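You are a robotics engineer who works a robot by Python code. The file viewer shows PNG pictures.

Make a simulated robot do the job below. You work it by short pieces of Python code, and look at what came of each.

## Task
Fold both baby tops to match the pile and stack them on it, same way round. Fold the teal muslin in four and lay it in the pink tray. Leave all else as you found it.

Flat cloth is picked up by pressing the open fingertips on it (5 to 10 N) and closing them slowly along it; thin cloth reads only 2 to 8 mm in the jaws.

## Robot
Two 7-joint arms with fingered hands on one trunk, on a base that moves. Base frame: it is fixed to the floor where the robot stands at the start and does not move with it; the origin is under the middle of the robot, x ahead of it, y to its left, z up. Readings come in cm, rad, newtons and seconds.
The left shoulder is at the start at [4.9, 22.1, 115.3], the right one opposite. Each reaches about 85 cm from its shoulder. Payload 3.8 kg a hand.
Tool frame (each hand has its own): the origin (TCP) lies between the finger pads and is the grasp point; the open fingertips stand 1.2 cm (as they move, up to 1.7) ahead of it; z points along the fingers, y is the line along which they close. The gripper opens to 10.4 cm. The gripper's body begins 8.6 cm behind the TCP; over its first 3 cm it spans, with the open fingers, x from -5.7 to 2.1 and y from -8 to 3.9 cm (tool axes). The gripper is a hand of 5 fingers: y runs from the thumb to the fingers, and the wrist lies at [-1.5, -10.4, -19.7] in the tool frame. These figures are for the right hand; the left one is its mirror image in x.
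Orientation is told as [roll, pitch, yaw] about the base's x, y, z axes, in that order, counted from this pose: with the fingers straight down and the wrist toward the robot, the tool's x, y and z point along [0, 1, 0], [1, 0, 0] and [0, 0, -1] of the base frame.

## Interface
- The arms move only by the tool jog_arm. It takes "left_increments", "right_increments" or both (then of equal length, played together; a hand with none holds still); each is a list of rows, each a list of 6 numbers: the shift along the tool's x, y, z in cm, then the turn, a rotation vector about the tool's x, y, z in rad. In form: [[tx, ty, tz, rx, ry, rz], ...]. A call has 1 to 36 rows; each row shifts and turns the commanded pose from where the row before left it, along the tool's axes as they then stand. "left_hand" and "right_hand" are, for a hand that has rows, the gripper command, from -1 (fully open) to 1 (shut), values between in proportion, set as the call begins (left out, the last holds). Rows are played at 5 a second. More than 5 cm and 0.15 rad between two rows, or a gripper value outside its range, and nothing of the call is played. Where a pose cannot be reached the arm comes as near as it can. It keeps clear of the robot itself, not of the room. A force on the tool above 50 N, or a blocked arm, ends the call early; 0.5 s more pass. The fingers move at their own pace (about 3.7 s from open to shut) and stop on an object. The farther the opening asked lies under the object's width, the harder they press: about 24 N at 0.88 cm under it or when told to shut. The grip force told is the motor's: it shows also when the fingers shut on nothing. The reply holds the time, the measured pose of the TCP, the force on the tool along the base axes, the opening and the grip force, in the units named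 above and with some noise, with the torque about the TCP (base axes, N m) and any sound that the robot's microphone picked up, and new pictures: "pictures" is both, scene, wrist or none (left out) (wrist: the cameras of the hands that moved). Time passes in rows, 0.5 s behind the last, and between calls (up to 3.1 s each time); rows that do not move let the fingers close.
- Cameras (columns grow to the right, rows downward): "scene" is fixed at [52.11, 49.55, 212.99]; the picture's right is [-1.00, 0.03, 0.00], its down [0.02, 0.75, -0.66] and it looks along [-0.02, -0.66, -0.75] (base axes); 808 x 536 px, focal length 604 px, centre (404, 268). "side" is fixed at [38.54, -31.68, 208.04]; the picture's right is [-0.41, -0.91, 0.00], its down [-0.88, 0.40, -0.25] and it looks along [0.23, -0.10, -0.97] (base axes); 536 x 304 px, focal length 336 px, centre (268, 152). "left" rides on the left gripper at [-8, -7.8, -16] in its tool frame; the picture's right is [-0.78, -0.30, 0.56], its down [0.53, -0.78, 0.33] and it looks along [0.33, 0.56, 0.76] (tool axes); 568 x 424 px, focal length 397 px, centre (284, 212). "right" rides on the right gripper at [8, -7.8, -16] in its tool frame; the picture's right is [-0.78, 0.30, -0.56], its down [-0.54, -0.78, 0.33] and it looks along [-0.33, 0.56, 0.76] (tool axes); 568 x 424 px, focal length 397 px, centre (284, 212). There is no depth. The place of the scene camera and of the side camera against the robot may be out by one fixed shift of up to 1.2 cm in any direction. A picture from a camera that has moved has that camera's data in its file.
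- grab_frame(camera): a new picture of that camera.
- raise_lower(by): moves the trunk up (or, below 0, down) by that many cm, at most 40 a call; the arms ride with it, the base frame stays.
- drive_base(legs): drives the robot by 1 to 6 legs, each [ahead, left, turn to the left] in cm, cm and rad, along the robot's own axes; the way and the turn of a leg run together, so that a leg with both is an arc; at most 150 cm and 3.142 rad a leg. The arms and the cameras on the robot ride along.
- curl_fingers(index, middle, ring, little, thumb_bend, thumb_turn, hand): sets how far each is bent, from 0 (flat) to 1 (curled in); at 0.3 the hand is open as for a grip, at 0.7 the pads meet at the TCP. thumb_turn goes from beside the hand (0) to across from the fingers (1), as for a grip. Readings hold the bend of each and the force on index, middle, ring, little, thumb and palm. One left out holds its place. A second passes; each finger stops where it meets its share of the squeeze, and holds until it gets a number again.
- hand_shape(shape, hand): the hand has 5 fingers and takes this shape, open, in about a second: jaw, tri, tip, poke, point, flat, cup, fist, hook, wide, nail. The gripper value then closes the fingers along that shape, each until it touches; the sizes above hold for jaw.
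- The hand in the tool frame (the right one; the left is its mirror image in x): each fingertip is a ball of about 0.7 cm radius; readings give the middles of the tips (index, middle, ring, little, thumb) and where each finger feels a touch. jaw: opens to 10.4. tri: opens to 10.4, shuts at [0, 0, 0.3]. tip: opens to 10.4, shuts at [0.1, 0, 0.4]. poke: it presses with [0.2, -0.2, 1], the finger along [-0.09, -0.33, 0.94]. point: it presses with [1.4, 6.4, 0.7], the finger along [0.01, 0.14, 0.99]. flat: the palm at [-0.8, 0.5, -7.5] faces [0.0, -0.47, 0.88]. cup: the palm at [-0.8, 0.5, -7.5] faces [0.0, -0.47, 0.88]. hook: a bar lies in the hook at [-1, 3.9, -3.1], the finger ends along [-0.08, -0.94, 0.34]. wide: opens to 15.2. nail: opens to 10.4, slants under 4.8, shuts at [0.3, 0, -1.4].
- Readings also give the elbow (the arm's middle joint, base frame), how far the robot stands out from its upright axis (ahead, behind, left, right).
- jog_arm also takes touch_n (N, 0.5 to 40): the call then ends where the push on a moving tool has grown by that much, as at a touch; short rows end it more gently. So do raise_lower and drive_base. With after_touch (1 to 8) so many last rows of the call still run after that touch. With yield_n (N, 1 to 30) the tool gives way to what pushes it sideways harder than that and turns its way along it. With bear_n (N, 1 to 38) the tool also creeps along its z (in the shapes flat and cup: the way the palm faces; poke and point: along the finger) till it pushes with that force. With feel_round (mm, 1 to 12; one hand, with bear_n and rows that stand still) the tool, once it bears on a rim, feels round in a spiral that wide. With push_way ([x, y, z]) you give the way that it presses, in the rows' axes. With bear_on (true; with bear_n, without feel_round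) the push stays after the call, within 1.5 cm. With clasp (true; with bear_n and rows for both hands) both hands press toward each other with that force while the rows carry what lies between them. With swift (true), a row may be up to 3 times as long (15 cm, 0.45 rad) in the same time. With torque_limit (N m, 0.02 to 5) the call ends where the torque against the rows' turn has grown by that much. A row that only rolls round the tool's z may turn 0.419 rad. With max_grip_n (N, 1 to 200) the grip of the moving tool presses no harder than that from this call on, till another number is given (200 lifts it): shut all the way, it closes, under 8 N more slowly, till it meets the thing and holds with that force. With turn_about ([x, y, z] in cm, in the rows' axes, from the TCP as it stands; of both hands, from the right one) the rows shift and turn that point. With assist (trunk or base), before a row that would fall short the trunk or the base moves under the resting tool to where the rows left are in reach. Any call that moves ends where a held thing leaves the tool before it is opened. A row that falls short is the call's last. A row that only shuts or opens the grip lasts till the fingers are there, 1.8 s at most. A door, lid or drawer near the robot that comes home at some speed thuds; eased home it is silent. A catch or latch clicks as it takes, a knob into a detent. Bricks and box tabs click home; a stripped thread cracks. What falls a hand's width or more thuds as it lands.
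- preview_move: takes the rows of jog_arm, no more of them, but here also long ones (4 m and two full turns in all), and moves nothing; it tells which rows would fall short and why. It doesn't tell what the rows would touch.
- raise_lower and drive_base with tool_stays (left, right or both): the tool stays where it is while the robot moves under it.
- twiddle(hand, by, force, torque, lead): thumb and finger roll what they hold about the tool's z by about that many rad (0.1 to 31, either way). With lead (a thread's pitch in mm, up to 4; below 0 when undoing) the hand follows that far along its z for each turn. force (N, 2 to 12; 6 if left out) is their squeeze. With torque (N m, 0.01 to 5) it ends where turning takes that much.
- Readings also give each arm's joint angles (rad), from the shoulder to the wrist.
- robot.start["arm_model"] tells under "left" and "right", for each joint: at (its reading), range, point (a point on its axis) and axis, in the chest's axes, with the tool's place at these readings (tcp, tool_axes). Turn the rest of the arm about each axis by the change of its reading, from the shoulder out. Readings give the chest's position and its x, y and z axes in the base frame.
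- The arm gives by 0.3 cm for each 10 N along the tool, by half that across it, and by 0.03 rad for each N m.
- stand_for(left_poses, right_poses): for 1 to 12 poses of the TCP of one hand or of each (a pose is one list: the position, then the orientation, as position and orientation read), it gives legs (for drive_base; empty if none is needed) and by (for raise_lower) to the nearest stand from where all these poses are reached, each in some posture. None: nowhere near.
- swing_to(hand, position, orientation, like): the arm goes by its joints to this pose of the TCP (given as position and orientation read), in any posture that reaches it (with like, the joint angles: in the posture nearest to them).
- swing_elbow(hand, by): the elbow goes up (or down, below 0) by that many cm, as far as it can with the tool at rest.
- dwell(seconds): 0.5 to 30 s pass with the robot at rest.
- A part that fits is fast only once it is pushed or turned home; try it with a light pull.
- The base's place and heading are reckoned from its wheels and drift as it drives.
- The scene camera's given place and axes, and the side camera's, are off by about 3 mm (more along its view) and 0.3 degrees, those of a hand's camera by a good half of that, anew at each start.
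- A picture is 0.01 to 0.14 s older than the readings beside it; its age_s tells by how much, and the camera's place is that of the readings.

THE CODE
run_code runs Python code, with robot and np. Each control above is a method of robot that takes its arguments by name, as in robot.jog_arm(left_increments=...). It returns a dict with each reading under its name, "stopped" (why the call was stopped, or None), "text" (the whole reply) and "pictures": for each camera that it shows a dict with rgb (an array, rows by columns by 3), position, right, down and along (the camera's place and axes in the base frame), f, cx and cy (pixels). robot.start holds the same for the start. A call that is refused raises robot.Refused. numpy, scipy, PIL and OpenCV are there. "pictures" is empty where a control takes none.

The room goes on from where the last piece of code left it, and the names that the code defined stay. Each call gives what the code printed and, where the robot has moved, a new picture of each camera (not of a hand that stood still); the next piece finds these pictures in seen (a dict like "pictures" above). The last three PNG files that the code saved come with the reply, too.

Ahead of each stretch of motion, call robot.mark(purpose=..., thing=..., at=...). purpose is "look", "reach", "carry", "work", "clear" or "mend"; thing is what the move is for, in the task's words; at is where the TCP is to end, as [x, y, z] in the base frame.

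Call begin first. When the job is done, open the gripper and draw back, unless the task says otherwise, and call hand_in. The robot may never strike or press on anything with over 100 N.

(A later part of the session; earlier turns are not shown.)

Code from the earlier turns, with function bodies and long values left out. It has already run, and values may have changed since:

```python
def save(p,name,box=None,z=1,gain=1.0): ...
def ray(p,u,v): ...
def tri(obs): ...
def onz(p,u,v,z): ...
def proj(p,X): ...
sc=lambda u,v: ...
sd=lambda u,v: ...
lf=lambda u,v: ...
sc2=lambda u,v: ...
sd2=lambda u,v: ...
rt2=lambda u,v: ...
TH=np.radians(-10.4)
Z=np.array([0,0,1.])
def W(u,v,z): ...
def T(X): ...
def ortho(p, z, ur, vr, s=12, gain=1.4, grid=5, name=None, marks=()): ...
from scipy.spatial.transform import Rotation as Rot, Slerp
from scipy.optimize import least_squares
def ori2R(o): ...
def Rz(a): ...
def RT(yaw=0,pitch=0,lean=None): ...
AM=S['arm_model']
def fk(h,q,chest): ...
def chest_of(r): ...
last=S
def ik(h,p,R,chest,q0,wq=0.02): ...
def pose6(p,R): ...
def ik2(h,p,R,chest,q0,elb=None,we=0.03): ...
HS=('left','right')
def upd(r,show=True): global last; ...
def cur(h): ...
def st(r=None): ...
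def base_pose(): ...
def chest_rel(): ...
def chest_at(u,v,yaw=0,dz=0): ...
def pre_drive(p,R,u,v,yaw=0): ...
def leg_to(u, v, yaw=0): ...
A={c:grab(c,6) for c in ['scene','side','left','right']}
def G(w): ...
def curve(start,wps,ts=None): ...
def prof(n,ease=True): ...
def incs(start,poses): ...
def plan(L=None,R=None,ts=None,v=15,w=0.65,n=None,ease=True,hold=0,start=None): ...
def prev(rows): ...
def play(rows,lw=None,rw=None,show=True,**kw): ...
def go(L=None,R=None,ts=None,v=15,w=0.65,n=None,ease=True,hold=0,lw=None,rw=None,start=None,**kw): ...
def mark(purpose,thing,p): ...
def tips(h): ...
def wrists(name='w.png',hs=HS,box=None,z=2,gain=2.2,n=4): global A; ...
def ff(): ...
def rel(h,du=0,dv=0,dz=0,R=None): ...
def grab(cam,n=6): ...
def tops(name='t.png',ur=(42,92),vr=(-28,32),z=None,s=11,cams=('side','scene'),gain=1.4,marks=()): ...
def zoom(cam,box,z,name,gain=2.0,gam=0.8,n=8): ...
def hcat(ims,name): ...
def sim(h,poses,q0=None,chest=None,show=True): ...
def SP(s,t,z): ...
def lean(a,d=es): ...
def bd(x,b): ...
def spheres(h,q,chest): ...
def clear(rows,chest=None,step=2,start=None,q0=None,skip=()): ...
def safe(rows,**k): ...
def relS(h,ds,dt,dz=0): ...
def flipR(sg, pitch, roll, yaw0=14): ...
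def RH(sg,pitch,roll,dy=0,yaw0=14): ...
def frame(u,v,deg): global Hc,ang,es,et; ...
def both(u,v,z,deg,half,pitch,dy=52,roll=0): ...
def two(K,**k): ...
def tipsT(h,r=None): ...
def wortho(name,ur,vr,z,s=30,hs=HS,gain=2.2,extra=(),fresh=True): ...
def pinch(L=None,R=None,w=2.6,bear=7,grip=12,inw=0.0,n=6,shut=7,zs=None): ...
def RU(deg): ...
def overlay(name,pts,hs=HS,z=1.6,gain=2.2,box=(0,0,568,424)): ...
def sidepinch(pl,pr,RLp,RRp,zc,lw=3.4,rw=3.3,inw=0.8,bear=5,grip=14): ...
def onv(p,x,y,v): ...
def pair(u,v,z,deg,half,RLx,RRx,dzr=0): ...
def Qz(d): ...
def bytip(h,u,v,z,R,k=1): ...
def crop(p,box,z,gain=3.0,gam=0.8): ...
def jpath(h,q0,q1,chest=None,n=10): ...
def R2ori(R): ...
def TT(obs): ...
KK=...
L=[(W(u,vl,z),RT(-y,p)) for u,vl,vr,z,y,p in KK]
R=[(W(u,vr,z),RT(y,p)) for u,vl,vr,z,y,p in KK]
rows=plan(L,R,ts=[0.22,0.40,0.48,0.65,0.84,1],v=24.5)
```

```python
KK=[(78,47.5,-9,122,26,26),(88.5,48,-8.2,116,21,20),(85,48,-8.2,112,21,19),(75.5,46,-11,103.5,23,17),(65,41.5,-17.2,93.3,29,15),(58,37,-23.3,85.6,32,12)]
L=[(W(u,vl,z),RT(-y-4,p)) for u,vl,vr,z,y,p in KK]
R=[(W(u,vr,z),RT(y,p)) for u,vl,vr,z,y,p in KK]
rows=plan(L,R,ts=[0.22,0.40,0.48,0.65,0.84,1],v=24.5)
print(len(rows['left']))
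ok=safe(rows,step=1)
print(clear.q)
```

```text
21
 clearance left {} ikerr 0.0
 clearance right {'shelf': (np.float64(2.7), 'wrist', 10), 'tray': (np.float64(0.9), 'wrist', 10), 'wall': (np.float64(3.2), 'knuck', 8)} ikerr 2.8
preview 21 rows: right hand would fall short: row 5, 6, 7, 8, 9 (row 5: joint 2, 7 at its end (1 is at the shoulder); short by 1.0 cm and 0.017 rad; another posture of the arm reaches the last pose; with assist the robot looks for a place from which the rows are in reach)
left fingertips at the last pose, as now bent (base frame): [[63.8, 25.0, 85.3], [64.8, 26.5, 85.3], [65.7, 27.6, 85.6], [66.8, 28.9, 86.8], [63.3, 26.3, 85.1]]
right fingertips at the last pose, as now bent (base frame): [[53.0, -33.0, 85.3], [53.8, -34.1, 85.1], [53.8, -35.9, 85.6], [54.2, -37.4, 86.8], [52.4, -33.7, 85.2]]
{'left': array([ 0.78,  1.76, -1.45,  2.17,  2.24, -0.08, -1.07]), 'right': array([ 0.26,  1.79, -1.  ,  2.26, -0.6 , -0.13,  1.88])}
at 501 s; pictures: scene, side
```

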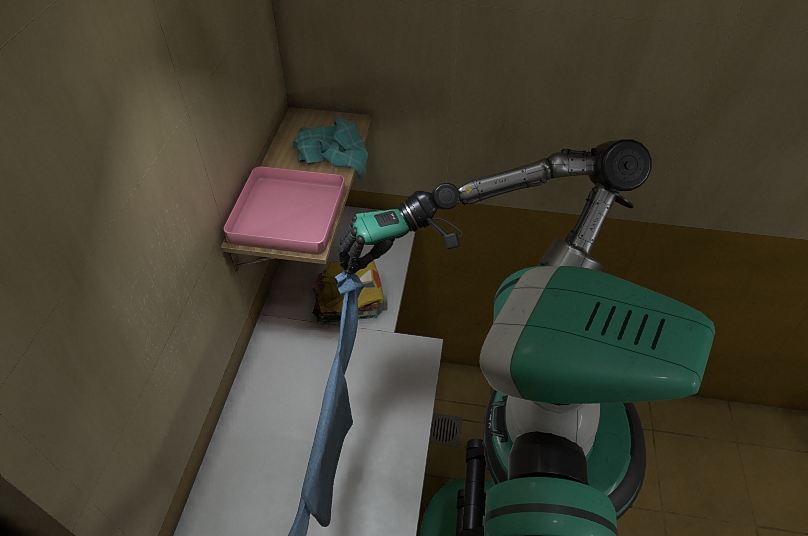

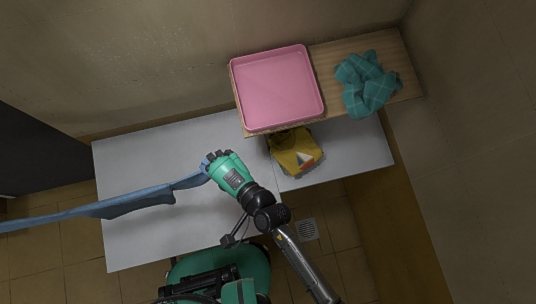

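```python
ch=chest_of(last)
def ik_elb(h,p,R,chest,q0,ez):
    rg=np.array(AM[h]['range'])
    def f(q):
        a,b,P=fk(h,q,chest)
        return np.r_[(a-p),20*Rot.from_matrix(b@R.T).as_rotvec(),0.05*(P[3][2]-ez),0.003*(q-q0)]
    s=least_squares(f,np.clip(q0,rg[:,0]+.02,rg[:,1]-.02),bounds=(rg[:,0]+.01,rg[:,1]-.01));return s.x,np.linalg.norm(s.fun[:6])
tg=(W(70,-8,126),RT(22,28))
for ez in (138,132,125):
    q,e=ik_elb('right',tg[0],tg[1],ch,np.array([1.0,1.6,-0.5,2.1,1.6,-0.9,0.3]),ez);print(q,e)
    jpath('right',last['right_joint angles'],q,n=6)
```

```text
[ 2.96  1.1  -2.39  2.26  1.38 -0.72  0.95] 0.009664539489618068
0.0 [ 64. -15. 127.] z [ 0.47  0.27 -0.84] elb [ 17. -36. 142.] {}
0.2 [ 65. -21. 134.] z [ 0.7   0.44 -0.56] elb [ 14. -41. 133.] {}
0.3 [ 67. -24. 136.] z [ 0.76  0.54 -0.36] elb [ 17. -44. 126.] {}
0.5 [ 70. -20. 136.] z [ 0.71  0.63 -0.33] elb [ 23. -46. 122.] {}
0.7 [ 71. -12. 134.] z [ 0.6   0.66 -0.46] elb [ 30. -46. 123.] {}
0.8 [ 71.  -6. 130.] z [ 0.5   0.52 -0.7 ] elb [ 33. -44. 129.] {}
1.0 [ 70.  -8. 126.] z [ 0.44  0.18 -0.88] elb [ 32. -42. 136.] {}
[ 2.64  1.2  -2.04  2.26  1.32 -0.86  0.9 ] 4.189496891722057e-06
0.0 [ 64. -15. 127.] z [ 0.47  0.27 -0.84] elb [ 17. -36. 142.] {}
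0.2 [ 66. -21. 134.] z [ 0.71  0.4  -0.58] elb [ 14. -40. 134.] {}
0.3 [ 67. -25. 137.] z [ 0.8   0.45 -0.4 ] elb [ 17. -44. 127.] {}
0.5 [ 70. -23. 136.] z [ 0.78  0.5  -0.37] elb [ 22. -45. 123.] {}
0.7 [ 72. -17. 134.] z [ 0.69  0.54 -0.49] elb [ 28. -46. 123.] {}
0.8 [ 72. -10. 130.] z [ 0.56  0.45 -0.7 ] elb [ 33. -45. 126.] {}
1.0 [ 70.  -8. 126.] z [ 0.44  0.18 -0.88] elb [ 35. -43. 132.] {}
[ 1.8   1.21 -1.15  2.26  1.21 -1.12  0.81] 8.589045889659145e-07
0.0 [ 64. -15. 127.] z [ 0.47  0.27 -0.84] elb [ 17. -36. 142.] {}
0.2 [ 67. -19. 134.] z [ 0.7   0.36 -0.61] elb [ 16. -40. 136.] {}
0.3 [ 69. -22. 137.] z [ 0.82  0.35 -0.46] elb [ 18. -43. 131.] {}
0.5 [ 71. -23. 136.] z [ 0.83  0.33 -0.45] elb [ 22. -45. 126.] {}
0.7 [ 73. -21. 133.] z [ 0.76  0.33 -0.56] elb [ 28. -46. 124.] {}
0.8 [ 73. -14. 130.] z [ 0.61  0.31 -0.73] elb [ 34. -45. 123.] {}
1.0 [ 70.  -8. 126.] z [ 0.44  0.18 -0.88] elb [ 39. -43. 125.] {}
at 501 s; pictures: none, as the robot has not moved
```

```python
pl=cur('left')[0];q0=np.array(last['right_joint angles'])
res=[]
for tg in [(W(70,-8,126),RT(22,28)),(W(72,-5,125),RT(25,30)),(W(70,-5,126),RT(30,38))]:
  for seed in ([0.0,2.0,0.7,2.2,1.5,-0.6,0.6],[0.6,1.7,0,2.2,1.5,-0.8,0.6],[1.2,1.3,-0.6,2.2,1.3,-1.0,0.6]):
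    for ez in (140,134,128,122):
        q,e=ik_elb('right',tg[0],tg[1],ch,np.array(seed),ez)
        if e>0.05: continue
        ps=[fk('right',q0+(q-q0)*s,ch)[0] for s in np.linspace(0,1,9)]
        res.append((round(max(np.linalg.norm(p-pl) for p in ps),1),T(tg[0]).round(0),ez,q.round(2),T(fk('right',q,ch)[2][3]).round(0)))
for x in sorted(res,key=lambda x:x[0])[:22]: print(x)
```

```text
(np.float64(57.9), array([ 70.,  -8., 126.]), 140, array([ 0.03,  2.2 ,  0.5 ,  2.26,  1.45, -0.54,  1.  ]), array([ 30., -39., 140.]))
(np.float64(57.9), array([ 70.,  -8., 126.]), 134, array([-0.32,  1.99,  0.9 ,  2.26,  1.35, -0.79,  0.93]), array([ 34., -42., 134.]))
(np.float64(57.9), array([ 70.,  -8., 126.]), 128, array([-0.98,  1.91,  1.61,  2.26,  1.26, -1.01,  0.85]), array([ 37., -43., 128.]))
(np.float64(57.9), array([ 70.,  -8., 126.]), 122, array([-1.14,  1.91,  1.78,  2.26,  1.24, -1.05,  0.83]), array([ 38., -43., 127.]))
(np.float64(57.9), array([ 70.,  -8., 126.]), 140, array([ 0.03,  2.2 ,  0.5 ,  2.26,  1.45, -0.54,  1.  ]), array([ 30., -39., 140.]))
(np.float64(57.9), array([ 70.,  -8., 126.]), 134, array([-0.32,  1.99,  0.9 ,  2.26,  1.35, -0.79,  0.93]), array([ 34., -42., 134.]))
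(np.float64(57.9), array([ 70.,  -8., 126.]), 128, array([-0.98,  1.91,  1.61,  2.26,  1.26, -1.01,  0.85]), array([ 37., -43., 128.]))
(np.float64(57.9), array([ 70.,  -8., 126.]), 122, array([-1.14,  1.91,  1.78,  2.26,  1.24, -1.05,  0.83]), array([ 38., -43., 127.]))
(np.float64(57.9), array([ 72.,  -5., 125.]), 140, array([-0.16,  2.23,  0.63,  2.22,  1.27, -0.5 ,  1.13]), array([ 33., -38., 140.]))
(np.float64(57.9), array([ 72.,  -5., 125.]), 134, array([-0.52,  2.05,  1.03,  2.22,  1.22, -0.73,  1.  ]), array([ 37., -41., 134.]))
(np.float64(57.9), array([ 72.,  -5., 125.]), 128, array([-1.07,  1.99,  1.62,  2.22,  1.16, -0.93,  0.89]), array([ 40., -42., 128.]))
(np.float64(57.9), array([ 72.,  -5., 125.]), 122, array([-1.14,  1.99,  1.7 ,  2.22,  1.15, -0.96,  0.88]), array([ 40., -42., 127.]))
(np.float64(57.9), array([ 72.,  -5., 125.]), 140, array([-0.16,  2.23,  0.63,  2.22,  1.27, -0.5 ,  1.13]), array([ 33., -38., 140.]))
(np.float64(57.9), array([ 72.,  -5., 125.]), 134, array([-0.52,  2.05,  1.03,  2.22,  1.22, -0.73,  1.  ]), array([ 37., -41., 134.]))
(np.float64(57.9), array([ 72.,  -5., 125.]), 128, array([-1.07,  1.99,  1.62,  2.22,  1.16, -0.93,  0.89]), array([ 40., -42., 128.]))
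(np.float64(57.9), array([ 72.,  -5., 125.]), 122, array([-1.14,  1.99,  1.7 ,  2.22,  1.15, -0.96,  0.88]), array([ 40., -42., 127.]))
(np.float64(57.9), array([ 70.,  -5., 126.]), 140, array([ 0.04,  2.21,  0.4 ,  2.34,  0.91, -0.31,  1.44]), array([ 30., -39., 140.]))
(np.float64(57.9), array([ 70.,  -5., 126.]), 134, array([-0.24,  1.98,  0.73,  2.34,  1.07, -0.52,  1.11]), array([ 33., -42., 134.]))
(np.float64(57.9), array([ 70.,  -5., 126.]), 128, array([-0.86,  1.86,  1.38,  2.34,  1.09, -0.71,  0.93]), array([ 36., -44., 128.]))
(np.float64(57.9), array([ 70.,  -5., 126.]), 122, array([-1.14,  1.86,  1.68,  2.34,  1.09, -0.78,  0.88]), array([ 37., -44., 126.]))
(np.float64(57.9), array([ 70.,  -5., 126.]), 140, array([ 0.04,  2.21,  0.4 ,  2.34,  0.91, -0.31,  1.44]), array([ 30., -39., 140.]))
(np.float64(57.9), array([ 70.,  -5., 126.]), 134, array([-0.24,  1.98,  0.73,  2.34,  1.07, -0.52,  1.11]), array([ 33., -42., 134.]))
at 501 s; pictures: none, as the robot has not moved
```

```python
import io,contextlib
def quiet(f,*a,**k):
    b=io.StringIO()
    with contextlib.redirect_stdout(b): r=f(*a,**k)
    return r,b.getvalue()
def mk(y,p,vr):
    KK=[(77,47.5,vr-1,122.5,(y+30)/2+2,(p+33)/2),(88,48,vr,116.5,y,p),(84.5,48,vr,112.5,y,p),(75,46.5,vr-1.5,104,y,p),(64.5,42,-16,93.6,(y+35)/2,(p+12)/2),(58,37.5,-22.8,85.6,35,12)]
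    L=[(W(u,vl,z),RT(-30,p_)) for u,vl,vr_,z,y_,p_ in KK]
    R=[(W(u,vr_,z),RT(y_,p_)) for u,vl,vr_,z,y_,p_ in KK]
    return plan(L,R,ts=[0.22,0.40,0.48,0.65,0.84,1],v=24.5)
for y,p,vr in [(30,20,-6),(30,10,-7),(38,10,-6),(38,3,-7),(45,5,-6),(28,28,-6)]:
    rows=mk(y,p,vr)
    r,t=quiet(safe,rows,step=1)
    print((y,p,vr),r,[l[:230] for l in t.split('\n') if 'clearance right' in l or 'preview' in l])
```

```text
(30, 20, -6) False [" clearance right {'tray': (np.float64(2.8), 'wrist', 11), 'wall': (np.float64(3.6), 'knuck', 8)} ikerr 1.15", 'preview 23 rows: right hand would fall short: row 8, 10 (row 8: joint 2, 7 at its end (1 is at the shoulder); short by 2.1 cm and 0.017 rad; another posture of the arm reaches the last pose; with assist the robot looks for a place']
(30, 10, -7) False [" clearance right {'shelf': (np.float64(3.6), 'wrist', 12), 'tray': (np.float64(2.7), 'wrist', 12), 'wall': (np.float64(2.2), 'knuck', 8)} ikerr 1.57", 'preview 22 rows: right hand would fall short: row 8, 9, 13 (row 8: joint 2, 7 at its end (1 is at the shoulder); short by 4.3 cm and 0.07 rad; another posture of the arm reaches the last pose; with assist the robot looks for a pla']
(38, 10, -6) True [" clearance right {'tray': (np.float64(3.7), 'wrist', 12), 'wall': (np.float64(2.5), 'knuck', 9)} ikerr 0.21", 'preview 23 rows: every row is in reach']
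(38, 3, -7) True [" clearance right {'shelf': (np.float64(3.9), 'wrist', 13), 'tray': (np.float64(3.6), 'wrist', 12), 'wall': (np.float64(1.4), 'knuck', 8)} ikerr 0.25", 'preview 22 rows: every row is in reach']
(45, 5, -6) True [" clearance right {'shelf': (np.float64(3.4), 'wrist', 14), 'tray': (np.float64(2.9), 'wrist', 13), 'wall': (np.float64(1.8), 'knuck', 8)} ikerr 0.0", 'preview 23 rows: every row is in reach']
(28, 28, -6) True [' clearance right {} ikerr 0.01', 'preview 23 rows: every row is in reach']
at 502 s; pictures: scene, side
```

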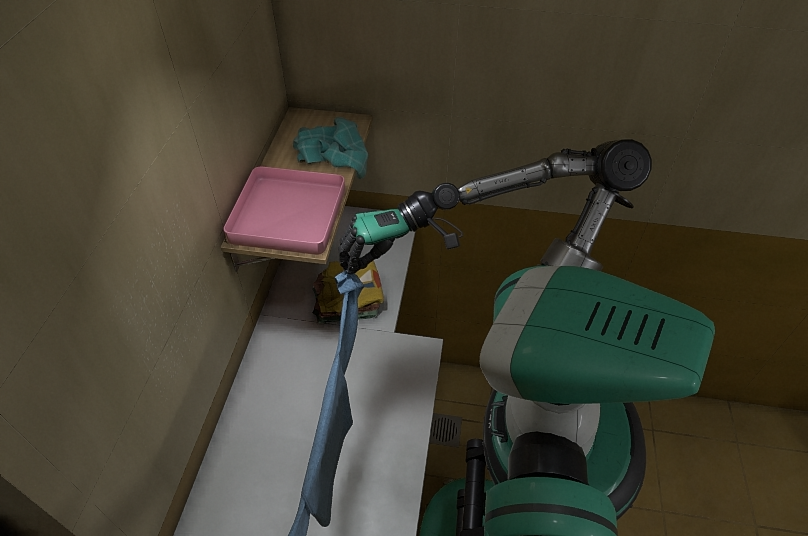

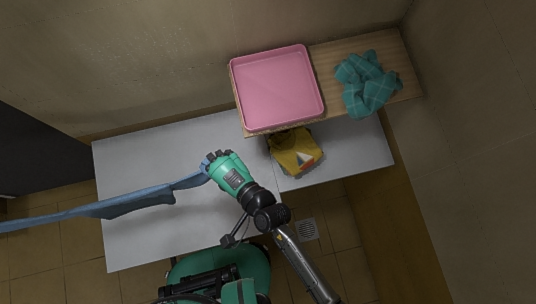

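```python
rows=mk(30,28,-6)
if safe(rows,step=1):
    play(rows)
    print(last['left_fingertips'],last['right_fingertips'])
    tops('t.png',ur=(44,94),vr=(-28,42),s=11,z=83.6,gain=1.8)
    wrists('w.png',box=(0,0,568,424),z=1.4,gain=2.4,n=3)
```

```text
clearance left {} ikerr 0.0
 clearance right {'tray': (np.float64(3.5), 'wrist', 10)} ikerr 0.49
preview 23 rows: right hand would fall short: row 10 (row 10: joint 2, 7 at its end (1 is at the shoulder); short by 2.2 cm and 0.017 rad; another posture of the arm reaches the last pose; with assist the robot looks for a place from which the rows are in reach)
left fingertips at the last pose, as now bent (base frame): [[64.0, 25.5, 85.3], [64.8, 27.0, 85.3], [65.6, 28.3, 85.7], [66.6, 29.6, 86.9], [63.4, 26.7, 85.1]]
right fingertips at the last pose, as now bent (base frame): [[53.0, -32.5, 85.3], [53.9, -33.6, 85.1], [54.0, -35.4, 85.6], [54.5, -36.8, 86.8], [52.5, -33.2, 85.2]]
at 502 s; pictures: scene, side
```

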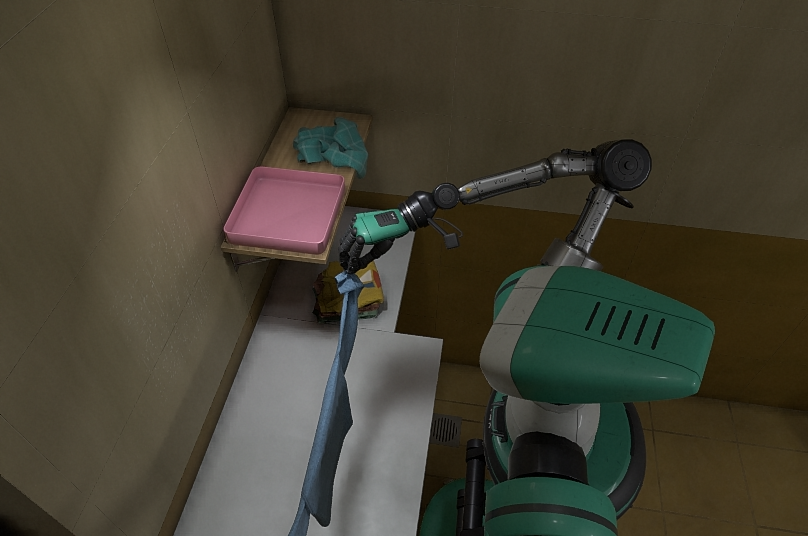

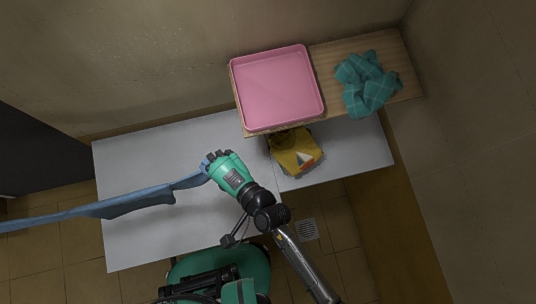

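```python
tg=(W(70,-8,126),RT(22,28))
q,e=ik_elb('right',tg[0],tg[1],ch,np.array([0.03,2.2,0.5,2.26,1.45,-0.54,1.0]),139);print(q,e)
jpath('right',last['right_joint angles'],q,n=4)
try:
    r=upd(robot.swing_to(hand='right',position=[float(x) for x in tg[0]],orientation=R2ori(tg[1]),like=[float(x) for x in q]))
    print(last['left_fingertips'],last['right_fingertips'])
except robot.Refused as e: print('refused',e)
```

```text
[-0.01  2.16  0.55  2.26  1.43 -0.59  0.99] 1.1006187916550891e-07
0.0 [ 64. -15. 127.] z [ 0.47  0.27 -0.84] elb [ 17. -36. 142.] {}
0.2 [ 67. -11. 130.] z [ 0.57  0.32 -0.76] elb [ 21. -37. 142.] {}
0.5 [ 70.  -9. 131.] z [ 0.62  0.29 -0.73] elb [ 24. -38. 142.] {}
0.8 [ 71.  -8. 129.] z [ 0.58  0.23 -0.78] elb [ 28. -39. 141.] {}
1.0 [ 70.  -8. 126.] z [ 0.44  0.18 -0.88] elb [ 30. -40. 139.] {}
refused it found no way there; nothing moved
at 502 s; pictures: scene, side
```

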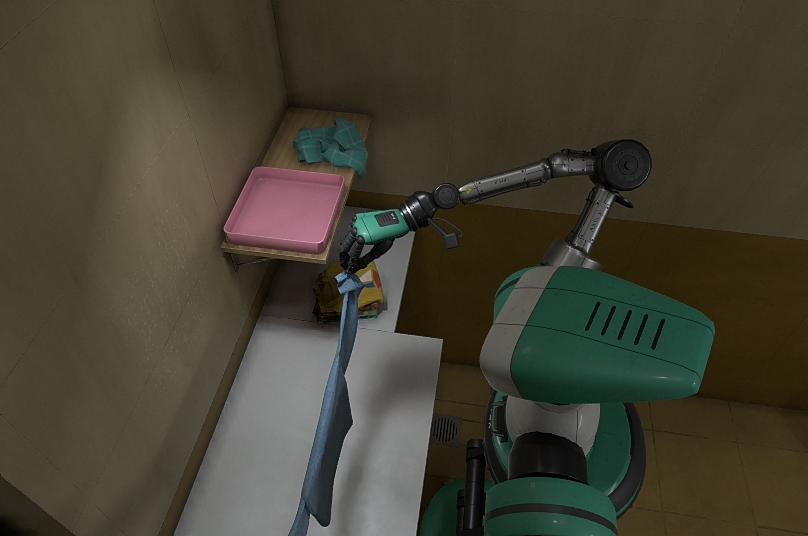

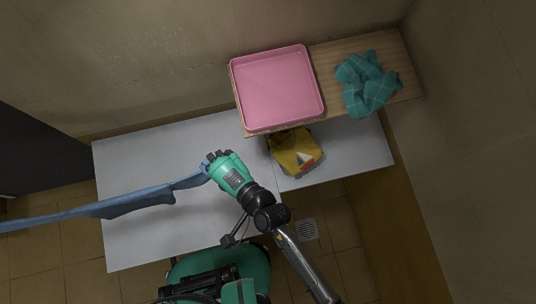

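```python
def mk(y,p,vr,p1=None):
    p1=p1 or p
    KK=[(77,47.5,vr-1,122.5,(y+30)/2,p1),(88,48,vr,116.5,y,p),(84.5,48,vr,112.5,y,p-2),(75,46.5,vr-1.5,104,y+2,p-7),(64.5,42,-16,93.6,(y+35)/2,(p+12)/2),(58,37.5,-22.8,85.6,35,12)]
    L=[(W(u,vl,z),RT(-30,pl_)) for (u,vl,vr_,z,y_,p_),pl_ in zip(KK,(24,22,21,18,15,12))]
    R=[(W(u,vr_,z),RT(y_,p_)) for u,vl,vr_,z,y_,p_ in KK]
    return plan(L,R,ts=[0.22,0.40,0.48,0.65,0.84,1],v=24.5)
for y in (18,26,34,42):
  for p in (34,42,50):
    rows=mk(y,p,-6,p+3)
    r,t=quiet(safe,rows,step=1)
    print((y,p),r,[l[:130] for l in t.split('\n') if 'clearance right' in l or 'preview' in l],clear.q['right'])
print(last['trunk travel'] if 'trunk travel' in last else [k for k in last if 'trunk' in k])
```

```text
(18, 34) True [' clearance right {} ikerr 0.0', 'preview 23 rows: every row is in reach'] [-1.14  1.25  0.6   2.25  1.27 -0.33 -0.27]
(18, 42) True [' clearance right {} ikerr 0.0', 'preview 23 rows: every row is in reach'] [-0.34  1.97 -0.51  2.25 -1.26 -0.28  2.66]
(18, 50) True [' clearance right {} ikerr 0.0', 'preview 23 rows: every row is in reach'] [-0.57  2.22 -0.4   2.25 -1.28 -0.52  2.85]
(26, 34) True [' clearance right {} ikerr 0.0', 'preview 23 rows: every row is in reach'] [-0.04  1.84 -0.73  2.25 -1.07 -0.14  2.37]
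(26, 42) True [" clearance right {'shelf': (np.float64(3.6), 'wrist', 10), 'tray': (np.float64(3.0), 'wrist', 9)} ikerr 0.0", 'preview 23 rows: every row is in reach'] [-0.22  1.9  -0.59  2.25 -1.21 -0.21  2.56]
(26, 50) True [" clearance right {'shelf': (np.float64(2.2), 'wrist', 9), 'tray': (np.float64(2.5), 'wrist', 8)} ikerr 0.0", 'preview 23 rows: every row is in reach'] [-0.42  2.04 -0.46  2.25 -1.28 -0.35  2.72]
(34, 34) True [" clearance right {'shelf': (np.float64(2.3), 'wrist', 11), 'tray': (np.float64(1.6), 'wrist', 10)} ikerr 0.0", 'preview 23 rows: every row is in reach'] [ 0.09  1.8  -0.84  2.25 -0.91 -0.11  2.19]
(34, 42) False [" clearance right {'shelf': (np.float64(1.0), 'wrist', 10), 'tray': (np.float64(0.3), 'wrist', 9)} ikerr 0.0", 'preview 23 rows: every row is in reach'] [-1.14  1.25  0.6   2.25  1.27 -0.33 -0.27]
(34, 50) False [" clearance right {'shelf': (np.float64(-0.5), 'wrist', 9), 'tray': (np.float64(-0.2), 'wrist', 9)} ikerr 0.01", 'preview 23 rows: every row is in reach'] [-1.14  1.25  0.6   2.25  1.27 -0.33 -0.27]
(42, 34) False [" clearance right {'shelf': (np.float64(0.2), 'wrist', 11), 'tray': (np.float64(-0.6), 'wrist', 10)} ikerr 0.0", 'preview 23 rows: every row is in reach'] [ 0.22  1.78 -0.95  2.25 -0.7  -0.08  1.96]
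(42, 42) False [" clearance right {'shelf': (np.float64(-1.3), 'wrist', 11), 'tray': (np.float64(-1.9), 'wrist', 9)} ikerr 0.01", 'preview 23 rows: every row is in reach'] [-1.14  1.25  0.6   2.25  1.27 -0.33 -0.27]
(42, 50) False [" clearance right {'shelf': (np.float64(-2.0), 'wrist', 10), 'tray': (np.float64(-1.6), 'wrist', 8), 'strutL3': (np.float64(3.7), '", 'preview 23 rows: right hand would fall short: row 9 (row 9: joint 1, 7 at its end (1 is at the shoulder); short by 1.9 cm and 0.03'] [-1.11  1.23  0.58  2.25 -1.86  0.34  2.86]
['trunk travel left (down, up)']
at 502 s; pictures: scene, side
```

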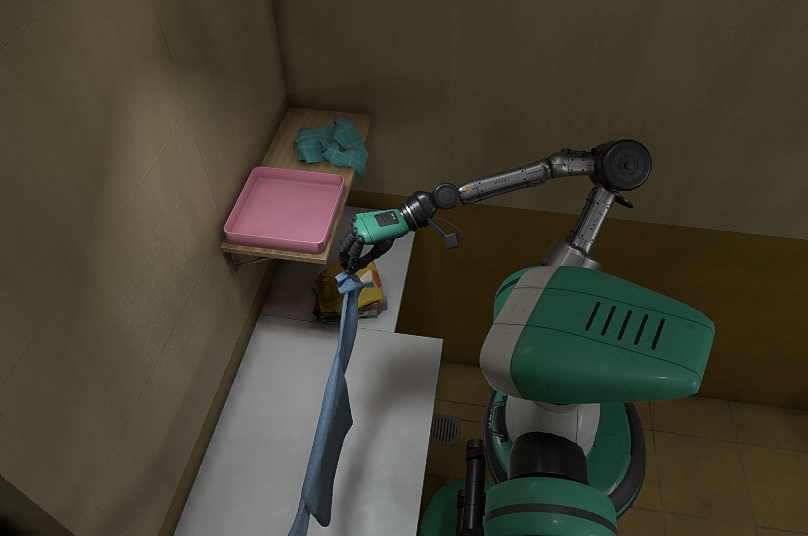

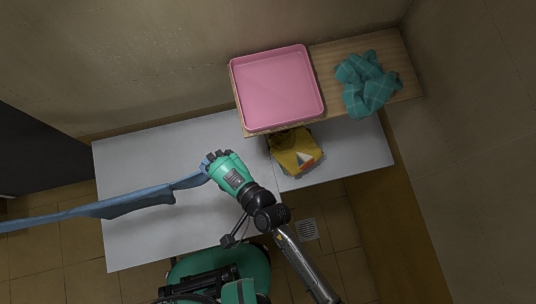

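```python
rows=mk(19,40,-6,43)
if safe(rows,step=1):
    play(rows)
    print(last['left_fingertips'],last['right_fingertips'])
    tops('t.png',ur=(44,94),vr=(-28,42),s=11,z=83.6,gain=1.8)
    wrists('w.png',box=(0,0,568,424),z=1.4,gain=2.4,n=3)
```

```text
clearance left {} ikerr 0.0
 clearance right {} ikerr 0.0
preview 23 rows: every row is in reach
left fingertips at the last pose, as now bent (base frame): [[64.0, 25.5, 85.3], [64.8, 27.1, 85.3], [65.6, 28.3, 85.7], [66.5, 29.6, 86.9], [63.3, 26.7, 85.1]]
right fingertips at the last pose, as now bent (base frame): [[53.0, -32.6, 85.4], [53.9, -33.6, 85.1], [54.0, -35.4, 85.6], [54.5, -36.8, 86.8], [52.5, -33.2, 85.2]]
t 506.8 stopped None
  L uvz [58.09 37.37 85.66] rpy [ -0. -12. -30.] F [ 0.6 -0.1  0.4] w 0.0 g 14.1 elb [ 26.  57. 126.] q [ 0.41  1.8  -1.13  2.21  2.37  0.07 -1.08]
  R uvz [ 57.94 -22.79  85.56] rpy [ -0. -12.  35.] F [ 0.3  0.3 -0.5] w 0.0 g 14.2 elb [ 29. -45. 127.] q [ 0.08  1.81 -0.83  2.25 -0.92 -0.12  2.2 ]
  TEXT: ["left joints allow a turn about the tool's z of: [0.0, -0.524]", "right joints allow a turn about the tool's z of: [2.094, 0.0]", 'stops so far: 1']
[[-0.5, 0.54, 0.51], [1.22, 0.13, 0.43], [2.66, 0.05, 0.0], [4.31, 0.15, -1.2], [0.06, -0.84, 0.43]] [[0.23, 0.19, 0.45], [-1.1, 0.45, 0.66], [-2.87, -0.02, 0.05], [-4.39, 0.15, -1.26], [-0.28, -0.66, 0.32]]
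at 507 s; pictures: scene, right, left, side, t.png, w.png
```

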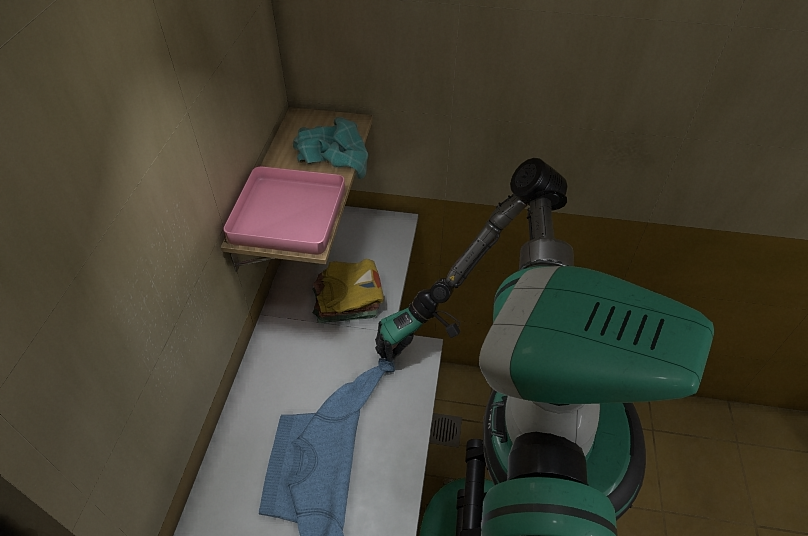

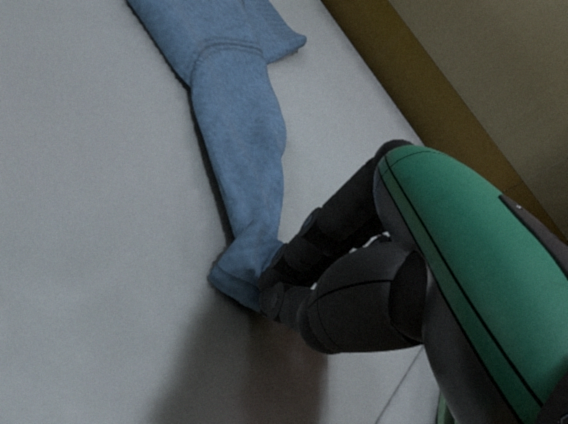

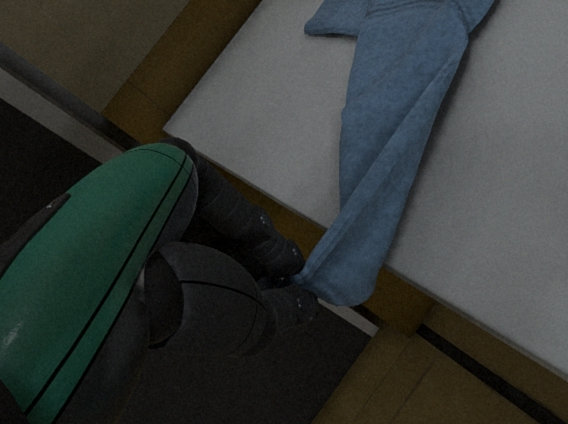

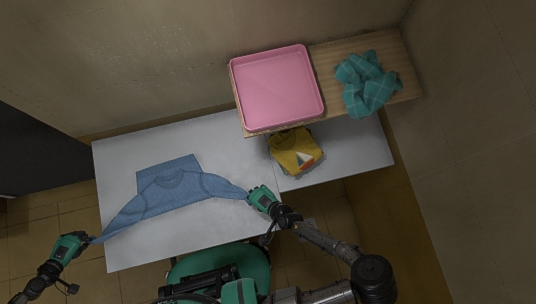

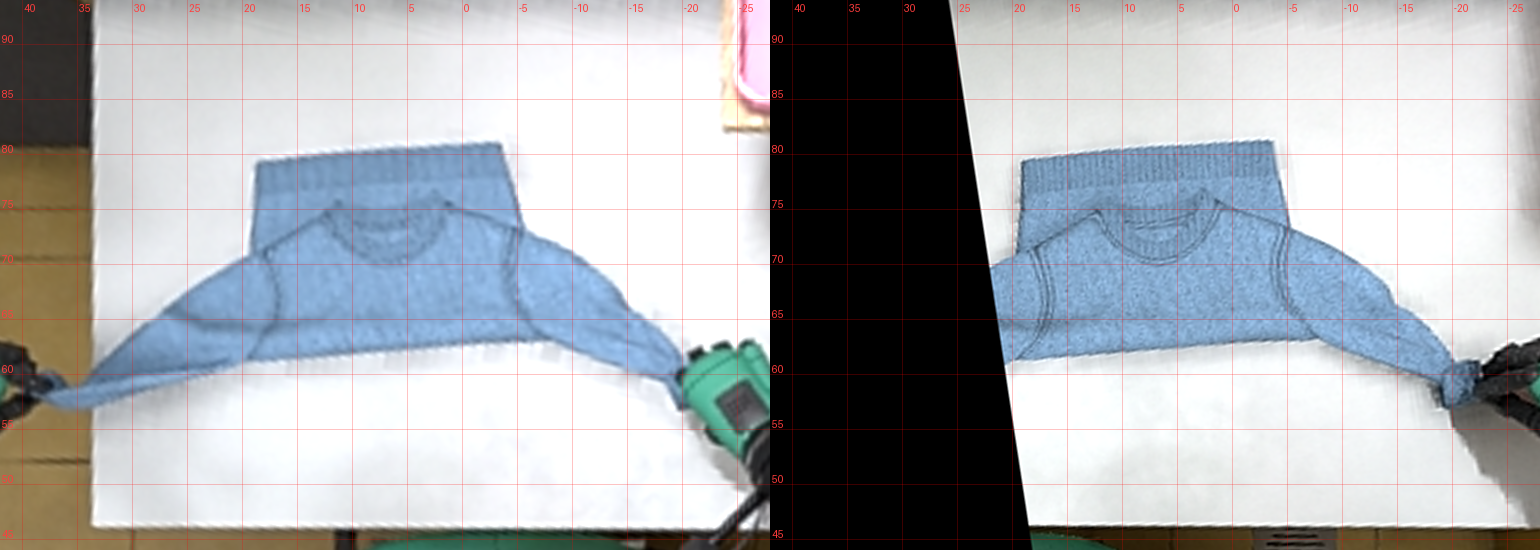

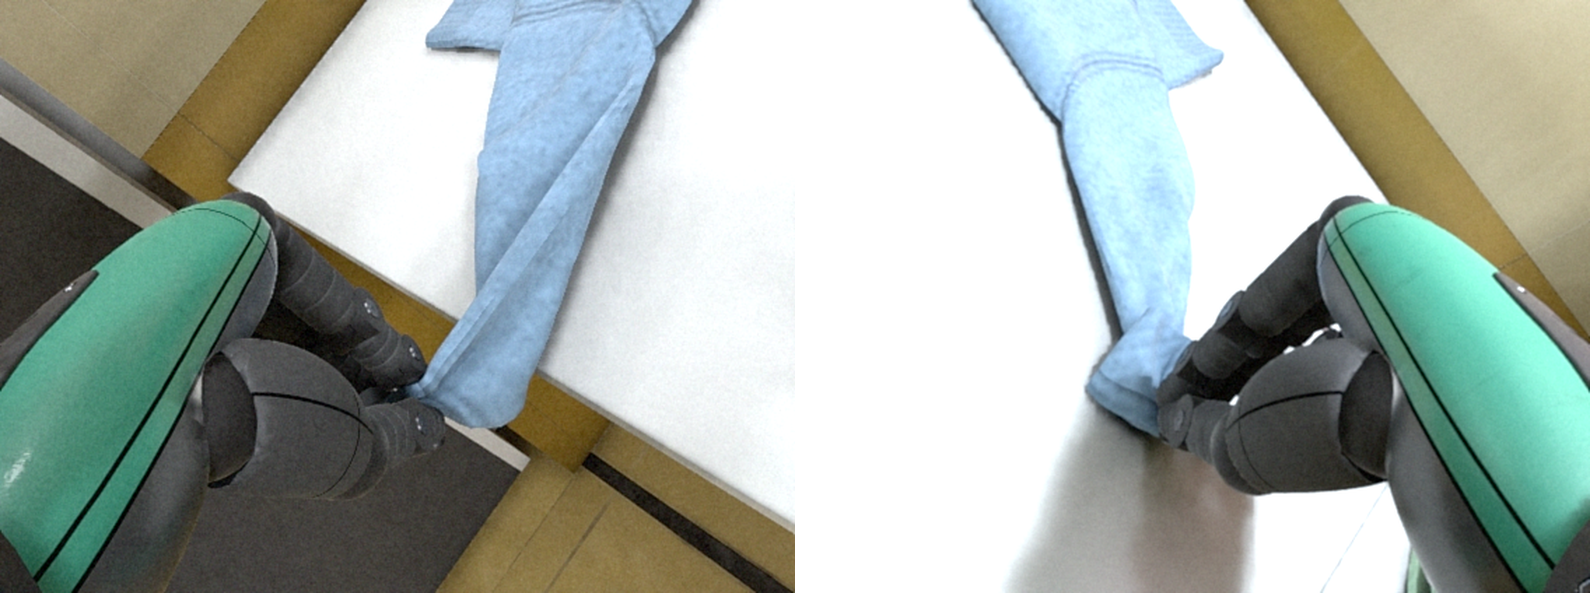

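```python
mark('clear','blue baby top',W(60,-22,91))
L=[rel('left',0.3,-0.4,1.2),rel('left',1.5,-1.0,3.6),rel('left',5,-3,6.5)]
R=[rel('right',0.3,-0.3,1.2),rel('right',1.5,-0.3,3.6),rel('right',5,1,6.5)]
rows=plan(L,R,ts=[0.4,0.7,1],n=10)
if safe(rows,skip=('table',)):
    play(rows,lw=3.0,rw=3.0)
    mark('reach','blue baby top',W(68.5,22.6,84.2))
    r=upd(robot.drive_base(legs=[leg_to(18.7,6.5,0)]))
    print(T(base_pose()[0]),np.degrees(base_pose()[1]-TH))
    ch=chest_of(last)
    TG={'left':(W(67.5,23,90),RT(-18,8)),'right':(W(70,-9.2,90),RT(18,8))}
    QG={}
    for h,seed in(('left',[0.8,0.8,-1.0,2.0,1.0,-1.1,0.3]),('right',[0.8,0.8,-1.0,2.0,1.0,-1.1,0.3])):
        QG[h],e=ik_elb(h,*TG[h],ch,np.array(seed),108);print(h,QG[h],e);jpath(h,last[h+'_joint angles'],QG[h],n=6)
    tops('t.png',ur=(44,94),vr=(-28,42),s=11,z=83.6,gain=1.8)
```

```text
clearance left {} ikerr 0.0
 clearance right {} ikerr 0.0
preview 10 rows: every row is in reach
left fingertips at the last pose, as now bent (base frame): [[68.3, 21.7, 91.8], [69.1, 23.2, 91.9], [70.0, 24.5, 92.2], [70.9, 25.8, 93.4], [67.7, 22.9, 91.7]]
right fingertips at the last pose, as now bent (base frame): [[58.1, -32.5, 91.7], [59.0, -33.5, 91.6], [59.1, -35.3, 92.1], [59.6, -36.8, 93.3], [57.6, -33.3, 91.7]]
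t 510.2 stopped None
  L uvz [63.04 34.44 92.19] rpy [ -0. -12. -30.] F [0.4 0.1 0.3] w 3.04 g 0.0 elb [ 31.  54. 133.] q [-0.17  2.04 -0.4   2.26  2.47  0.12 -0.84]
  R uvz [ 62.88 -21.76  92.08] rpy [  0. -12.  35.] F [ 0.1  0.  -0.6] w 3.07 g 0.1 elb [ 31. -44. 132.] q [-0.13  2.   -0.42  2.26 -0.72 -0.06  2.28]
  TEXT: ["left joints allow a turn about the tool's z of: [3.316, -0.524]", "right joints allow a turn about the tool's z of: [2.269, -5.934]", 'stops so far: 1']
t 511.7 stopped None
  L uvz [58.85 34.93 92.17] rpy [ -0. -12. -30.] F [0.6 0.3 0.1] w 3.04 g 0.0 elb [ 27.  55. 133.] q [-0.17  2.04 -0.41  2.26  2.47  0.12 -0.84]
  R uvz [ 58.16 -21.26  92.03] rpy [  0. -12.  34.] F [ 0.3 -0.2 -0.3] w 3.07 g 0.1 elb [ 26. -43. 132.] q [-0.14  1.99 -0.42  2.26 -0.72 -0.06  2.28]
  TEXT: ['stops so far: 1']
[18.89  6.21  0.  ] -0.1424234304071469
left [ 0.64  1.01 -0.87  2.09  0.58 -0.97  0.71] 7.230408453776233e-07
0.0 [59. 35. 92.] z [ 0.18 -0.11 -0.98] elb [ 27.  55. 133.] {}
0.2 [58. 33. 92.] z [ 0.12 -0.23 -0.97] elb [ 25.  57. 129.] {}
0.3 [57. 31. 91.] z [ 0.04 -0.27 -0.96] elb [ 24.  58. 124.] {}
0.5 [57. 29. 89.] z [-0.01 -0.25 -0.97] elb [ 25.  58. 119.] {}
0.7 [59. 27. 88.] z [-0.03 -0.19 -0.98] elb [ 26.  57. 115.] {}
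0.8 [63. 25. 88.] z [ 0.02 -0.11 -0.99] elb [ 29.  55. 111.] {}
1.0 [68. 23. 90.] z [ 0.13 -0.04 -0.99] elb [ 33.  52. 108.] {}
right [ 0.75  0.95 -0.95  1.99  0.61 -0.97  0.69] 6.469924518801273e-07
0.0 [ 58. -21.  92.] z [ 0.17  0.12 -0.98] elb [ 27. -43. 132.] {}
0.2 [ 63. -23.  94.] z [ 0.37  0.13 -0.92] elb [ 25. -44. 127.] {}
0.3 [ 67. -25.  95.] z [ 0.48  0.09 -0.87] elb [ 24. -45. 122.] {}
0.5 [ 70. -25.  94.] z [ 0.48  0.05 -0.87] elb [ 25. -45. 118.] {}
0.7 [ 71. -22.  92.] z [ 0.41  0.03 -0.91] elb [ 27. -43. 113.] {}
0.8 [ 71. -17.  91.] z [ 0.28  0.04 -0.96] elb [ 31. -41. 110.] {}
1.0 [70. -9. 90.] z [ 0.13  0.04 -0.99] elb [ 35. -38. 108.] {}
at 512 s; pictures: scene, right, left, side, t.png
```

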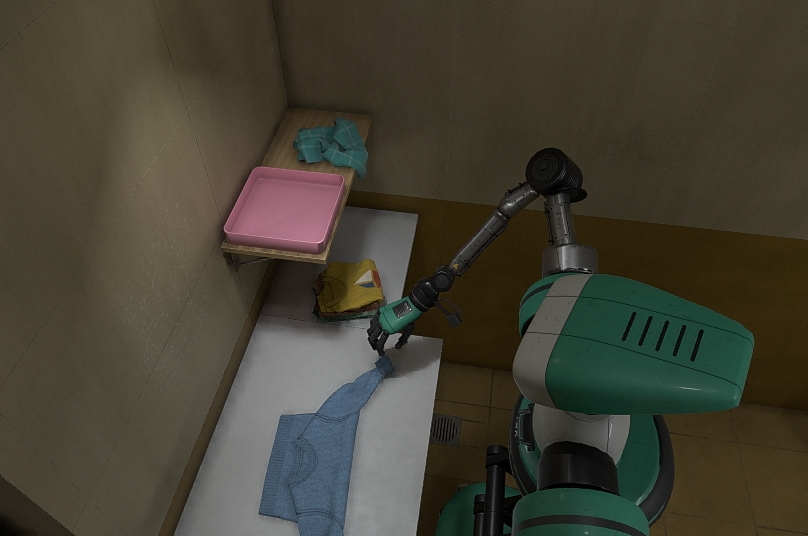

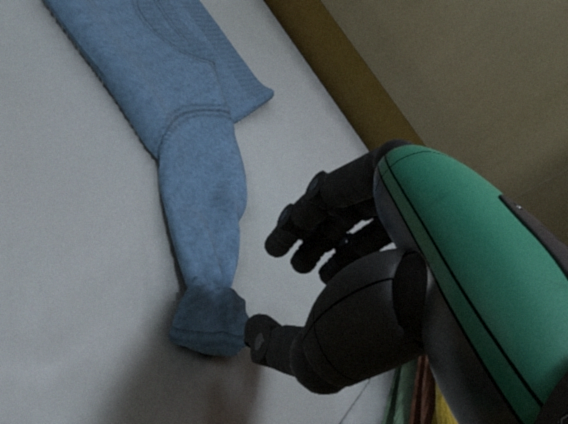

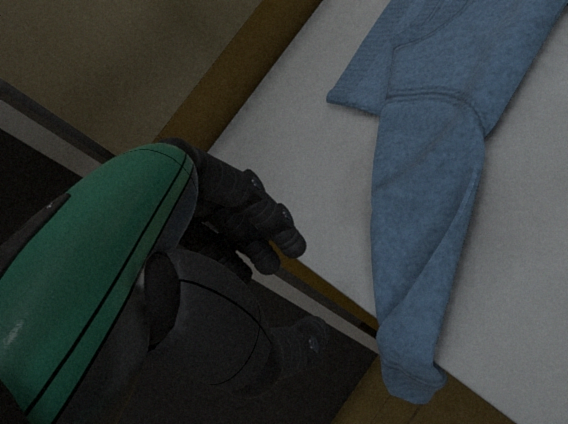

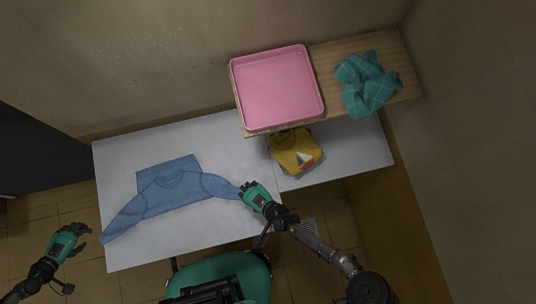

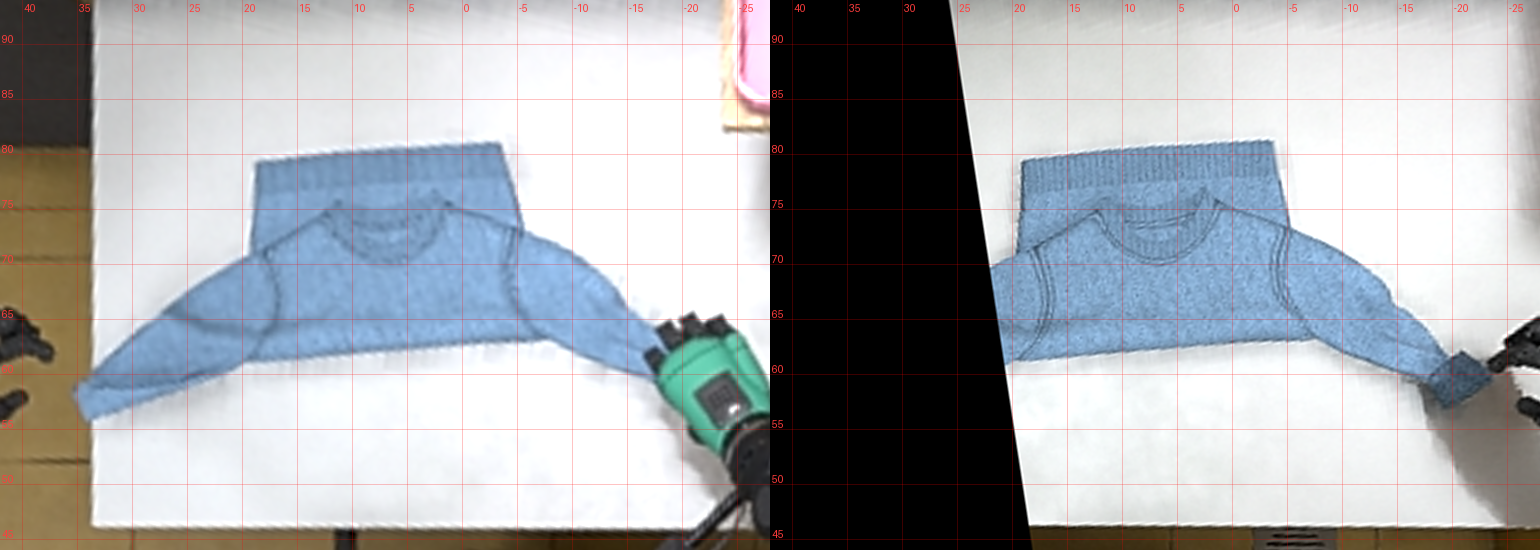

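```python
TG={'left':(W(67.5,23,91),RT(-18,8)),'right':(W(70,-9.2,91),RT(18,8))}
for h in HS:
    QG[h],e=ik_elb(h,*TG[h],ch,np.array([0.8,0.8,-1.0,2.0,1.0,-1.1,0.3]),108)
    mark('reach','blue baby top',TG[h][0]-6.8*Z)
    try:
        r=upd(robot.swing_to(hand=h,position=[float(x) for x in TG[h][0]],orientation=R2ori(TG[h][1]),like=[float(x) for x in QG[h]]))
    except robot.Refused as e: print(h,'refused',e)
for h in HS: A[h]=grab(h,4)
hcat([ortho(A['left'],83.5,(58,82),(10,32),30,2.6,grid=2,marks=[t[:2] for t in tipsT('left')]),ortho(A['right'],83.5,(58,82),(-18,4),30,2.2,grid=2,marks=[t[:2] for t in tipsT('right')])],'o.png')
```

```text
t 514.5 stopped None
  L uvz [67.56 22.95 90.99] rpy [ -0.  -8. -18.] F [-0.3  0.   0.3] w 3.04 g 0.1 elb [ 32.  52. 108.] q [ 0.61  1.   -0.81  2.1   0.6  -1.    0.68]
  R uvz [ 58.13 -21.26  92.07] rpy [  0. -12.  34.] F [-0.1  0.  -0.4] w 3.07 g 0.0 elb [ 26. -43. 132.] q [-0.13  1.99 -0.42  2.26 -0.72 -0.06  2.28]
  TEXT: ['stops so far: 1']
t 517.0 stopped None
  L uvz [67.53 22.95 90.99] rpy [ -0.  -8. -18.] F [0.1 0.1 0.3] w 3.04 g 0.0 elb [ 32.  52. 108.] q [ 0.61  1.   -0.81  2.1   0.6  -1.    0.68]
  R uvz [70.01 -9.21 90.99] rpy [-0. -8. 18.] F [ 0.1 -0.2 -0.4] w 3.07 g 0.1 elb [ 35. -38. 108.] q [ 0.73  0.94 -0.9   2.    0.62 -1.01  0.66]
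  TEXT: ['stops so far: 1']
at 517 s; pictures: scene, right, left, side, o.png
```

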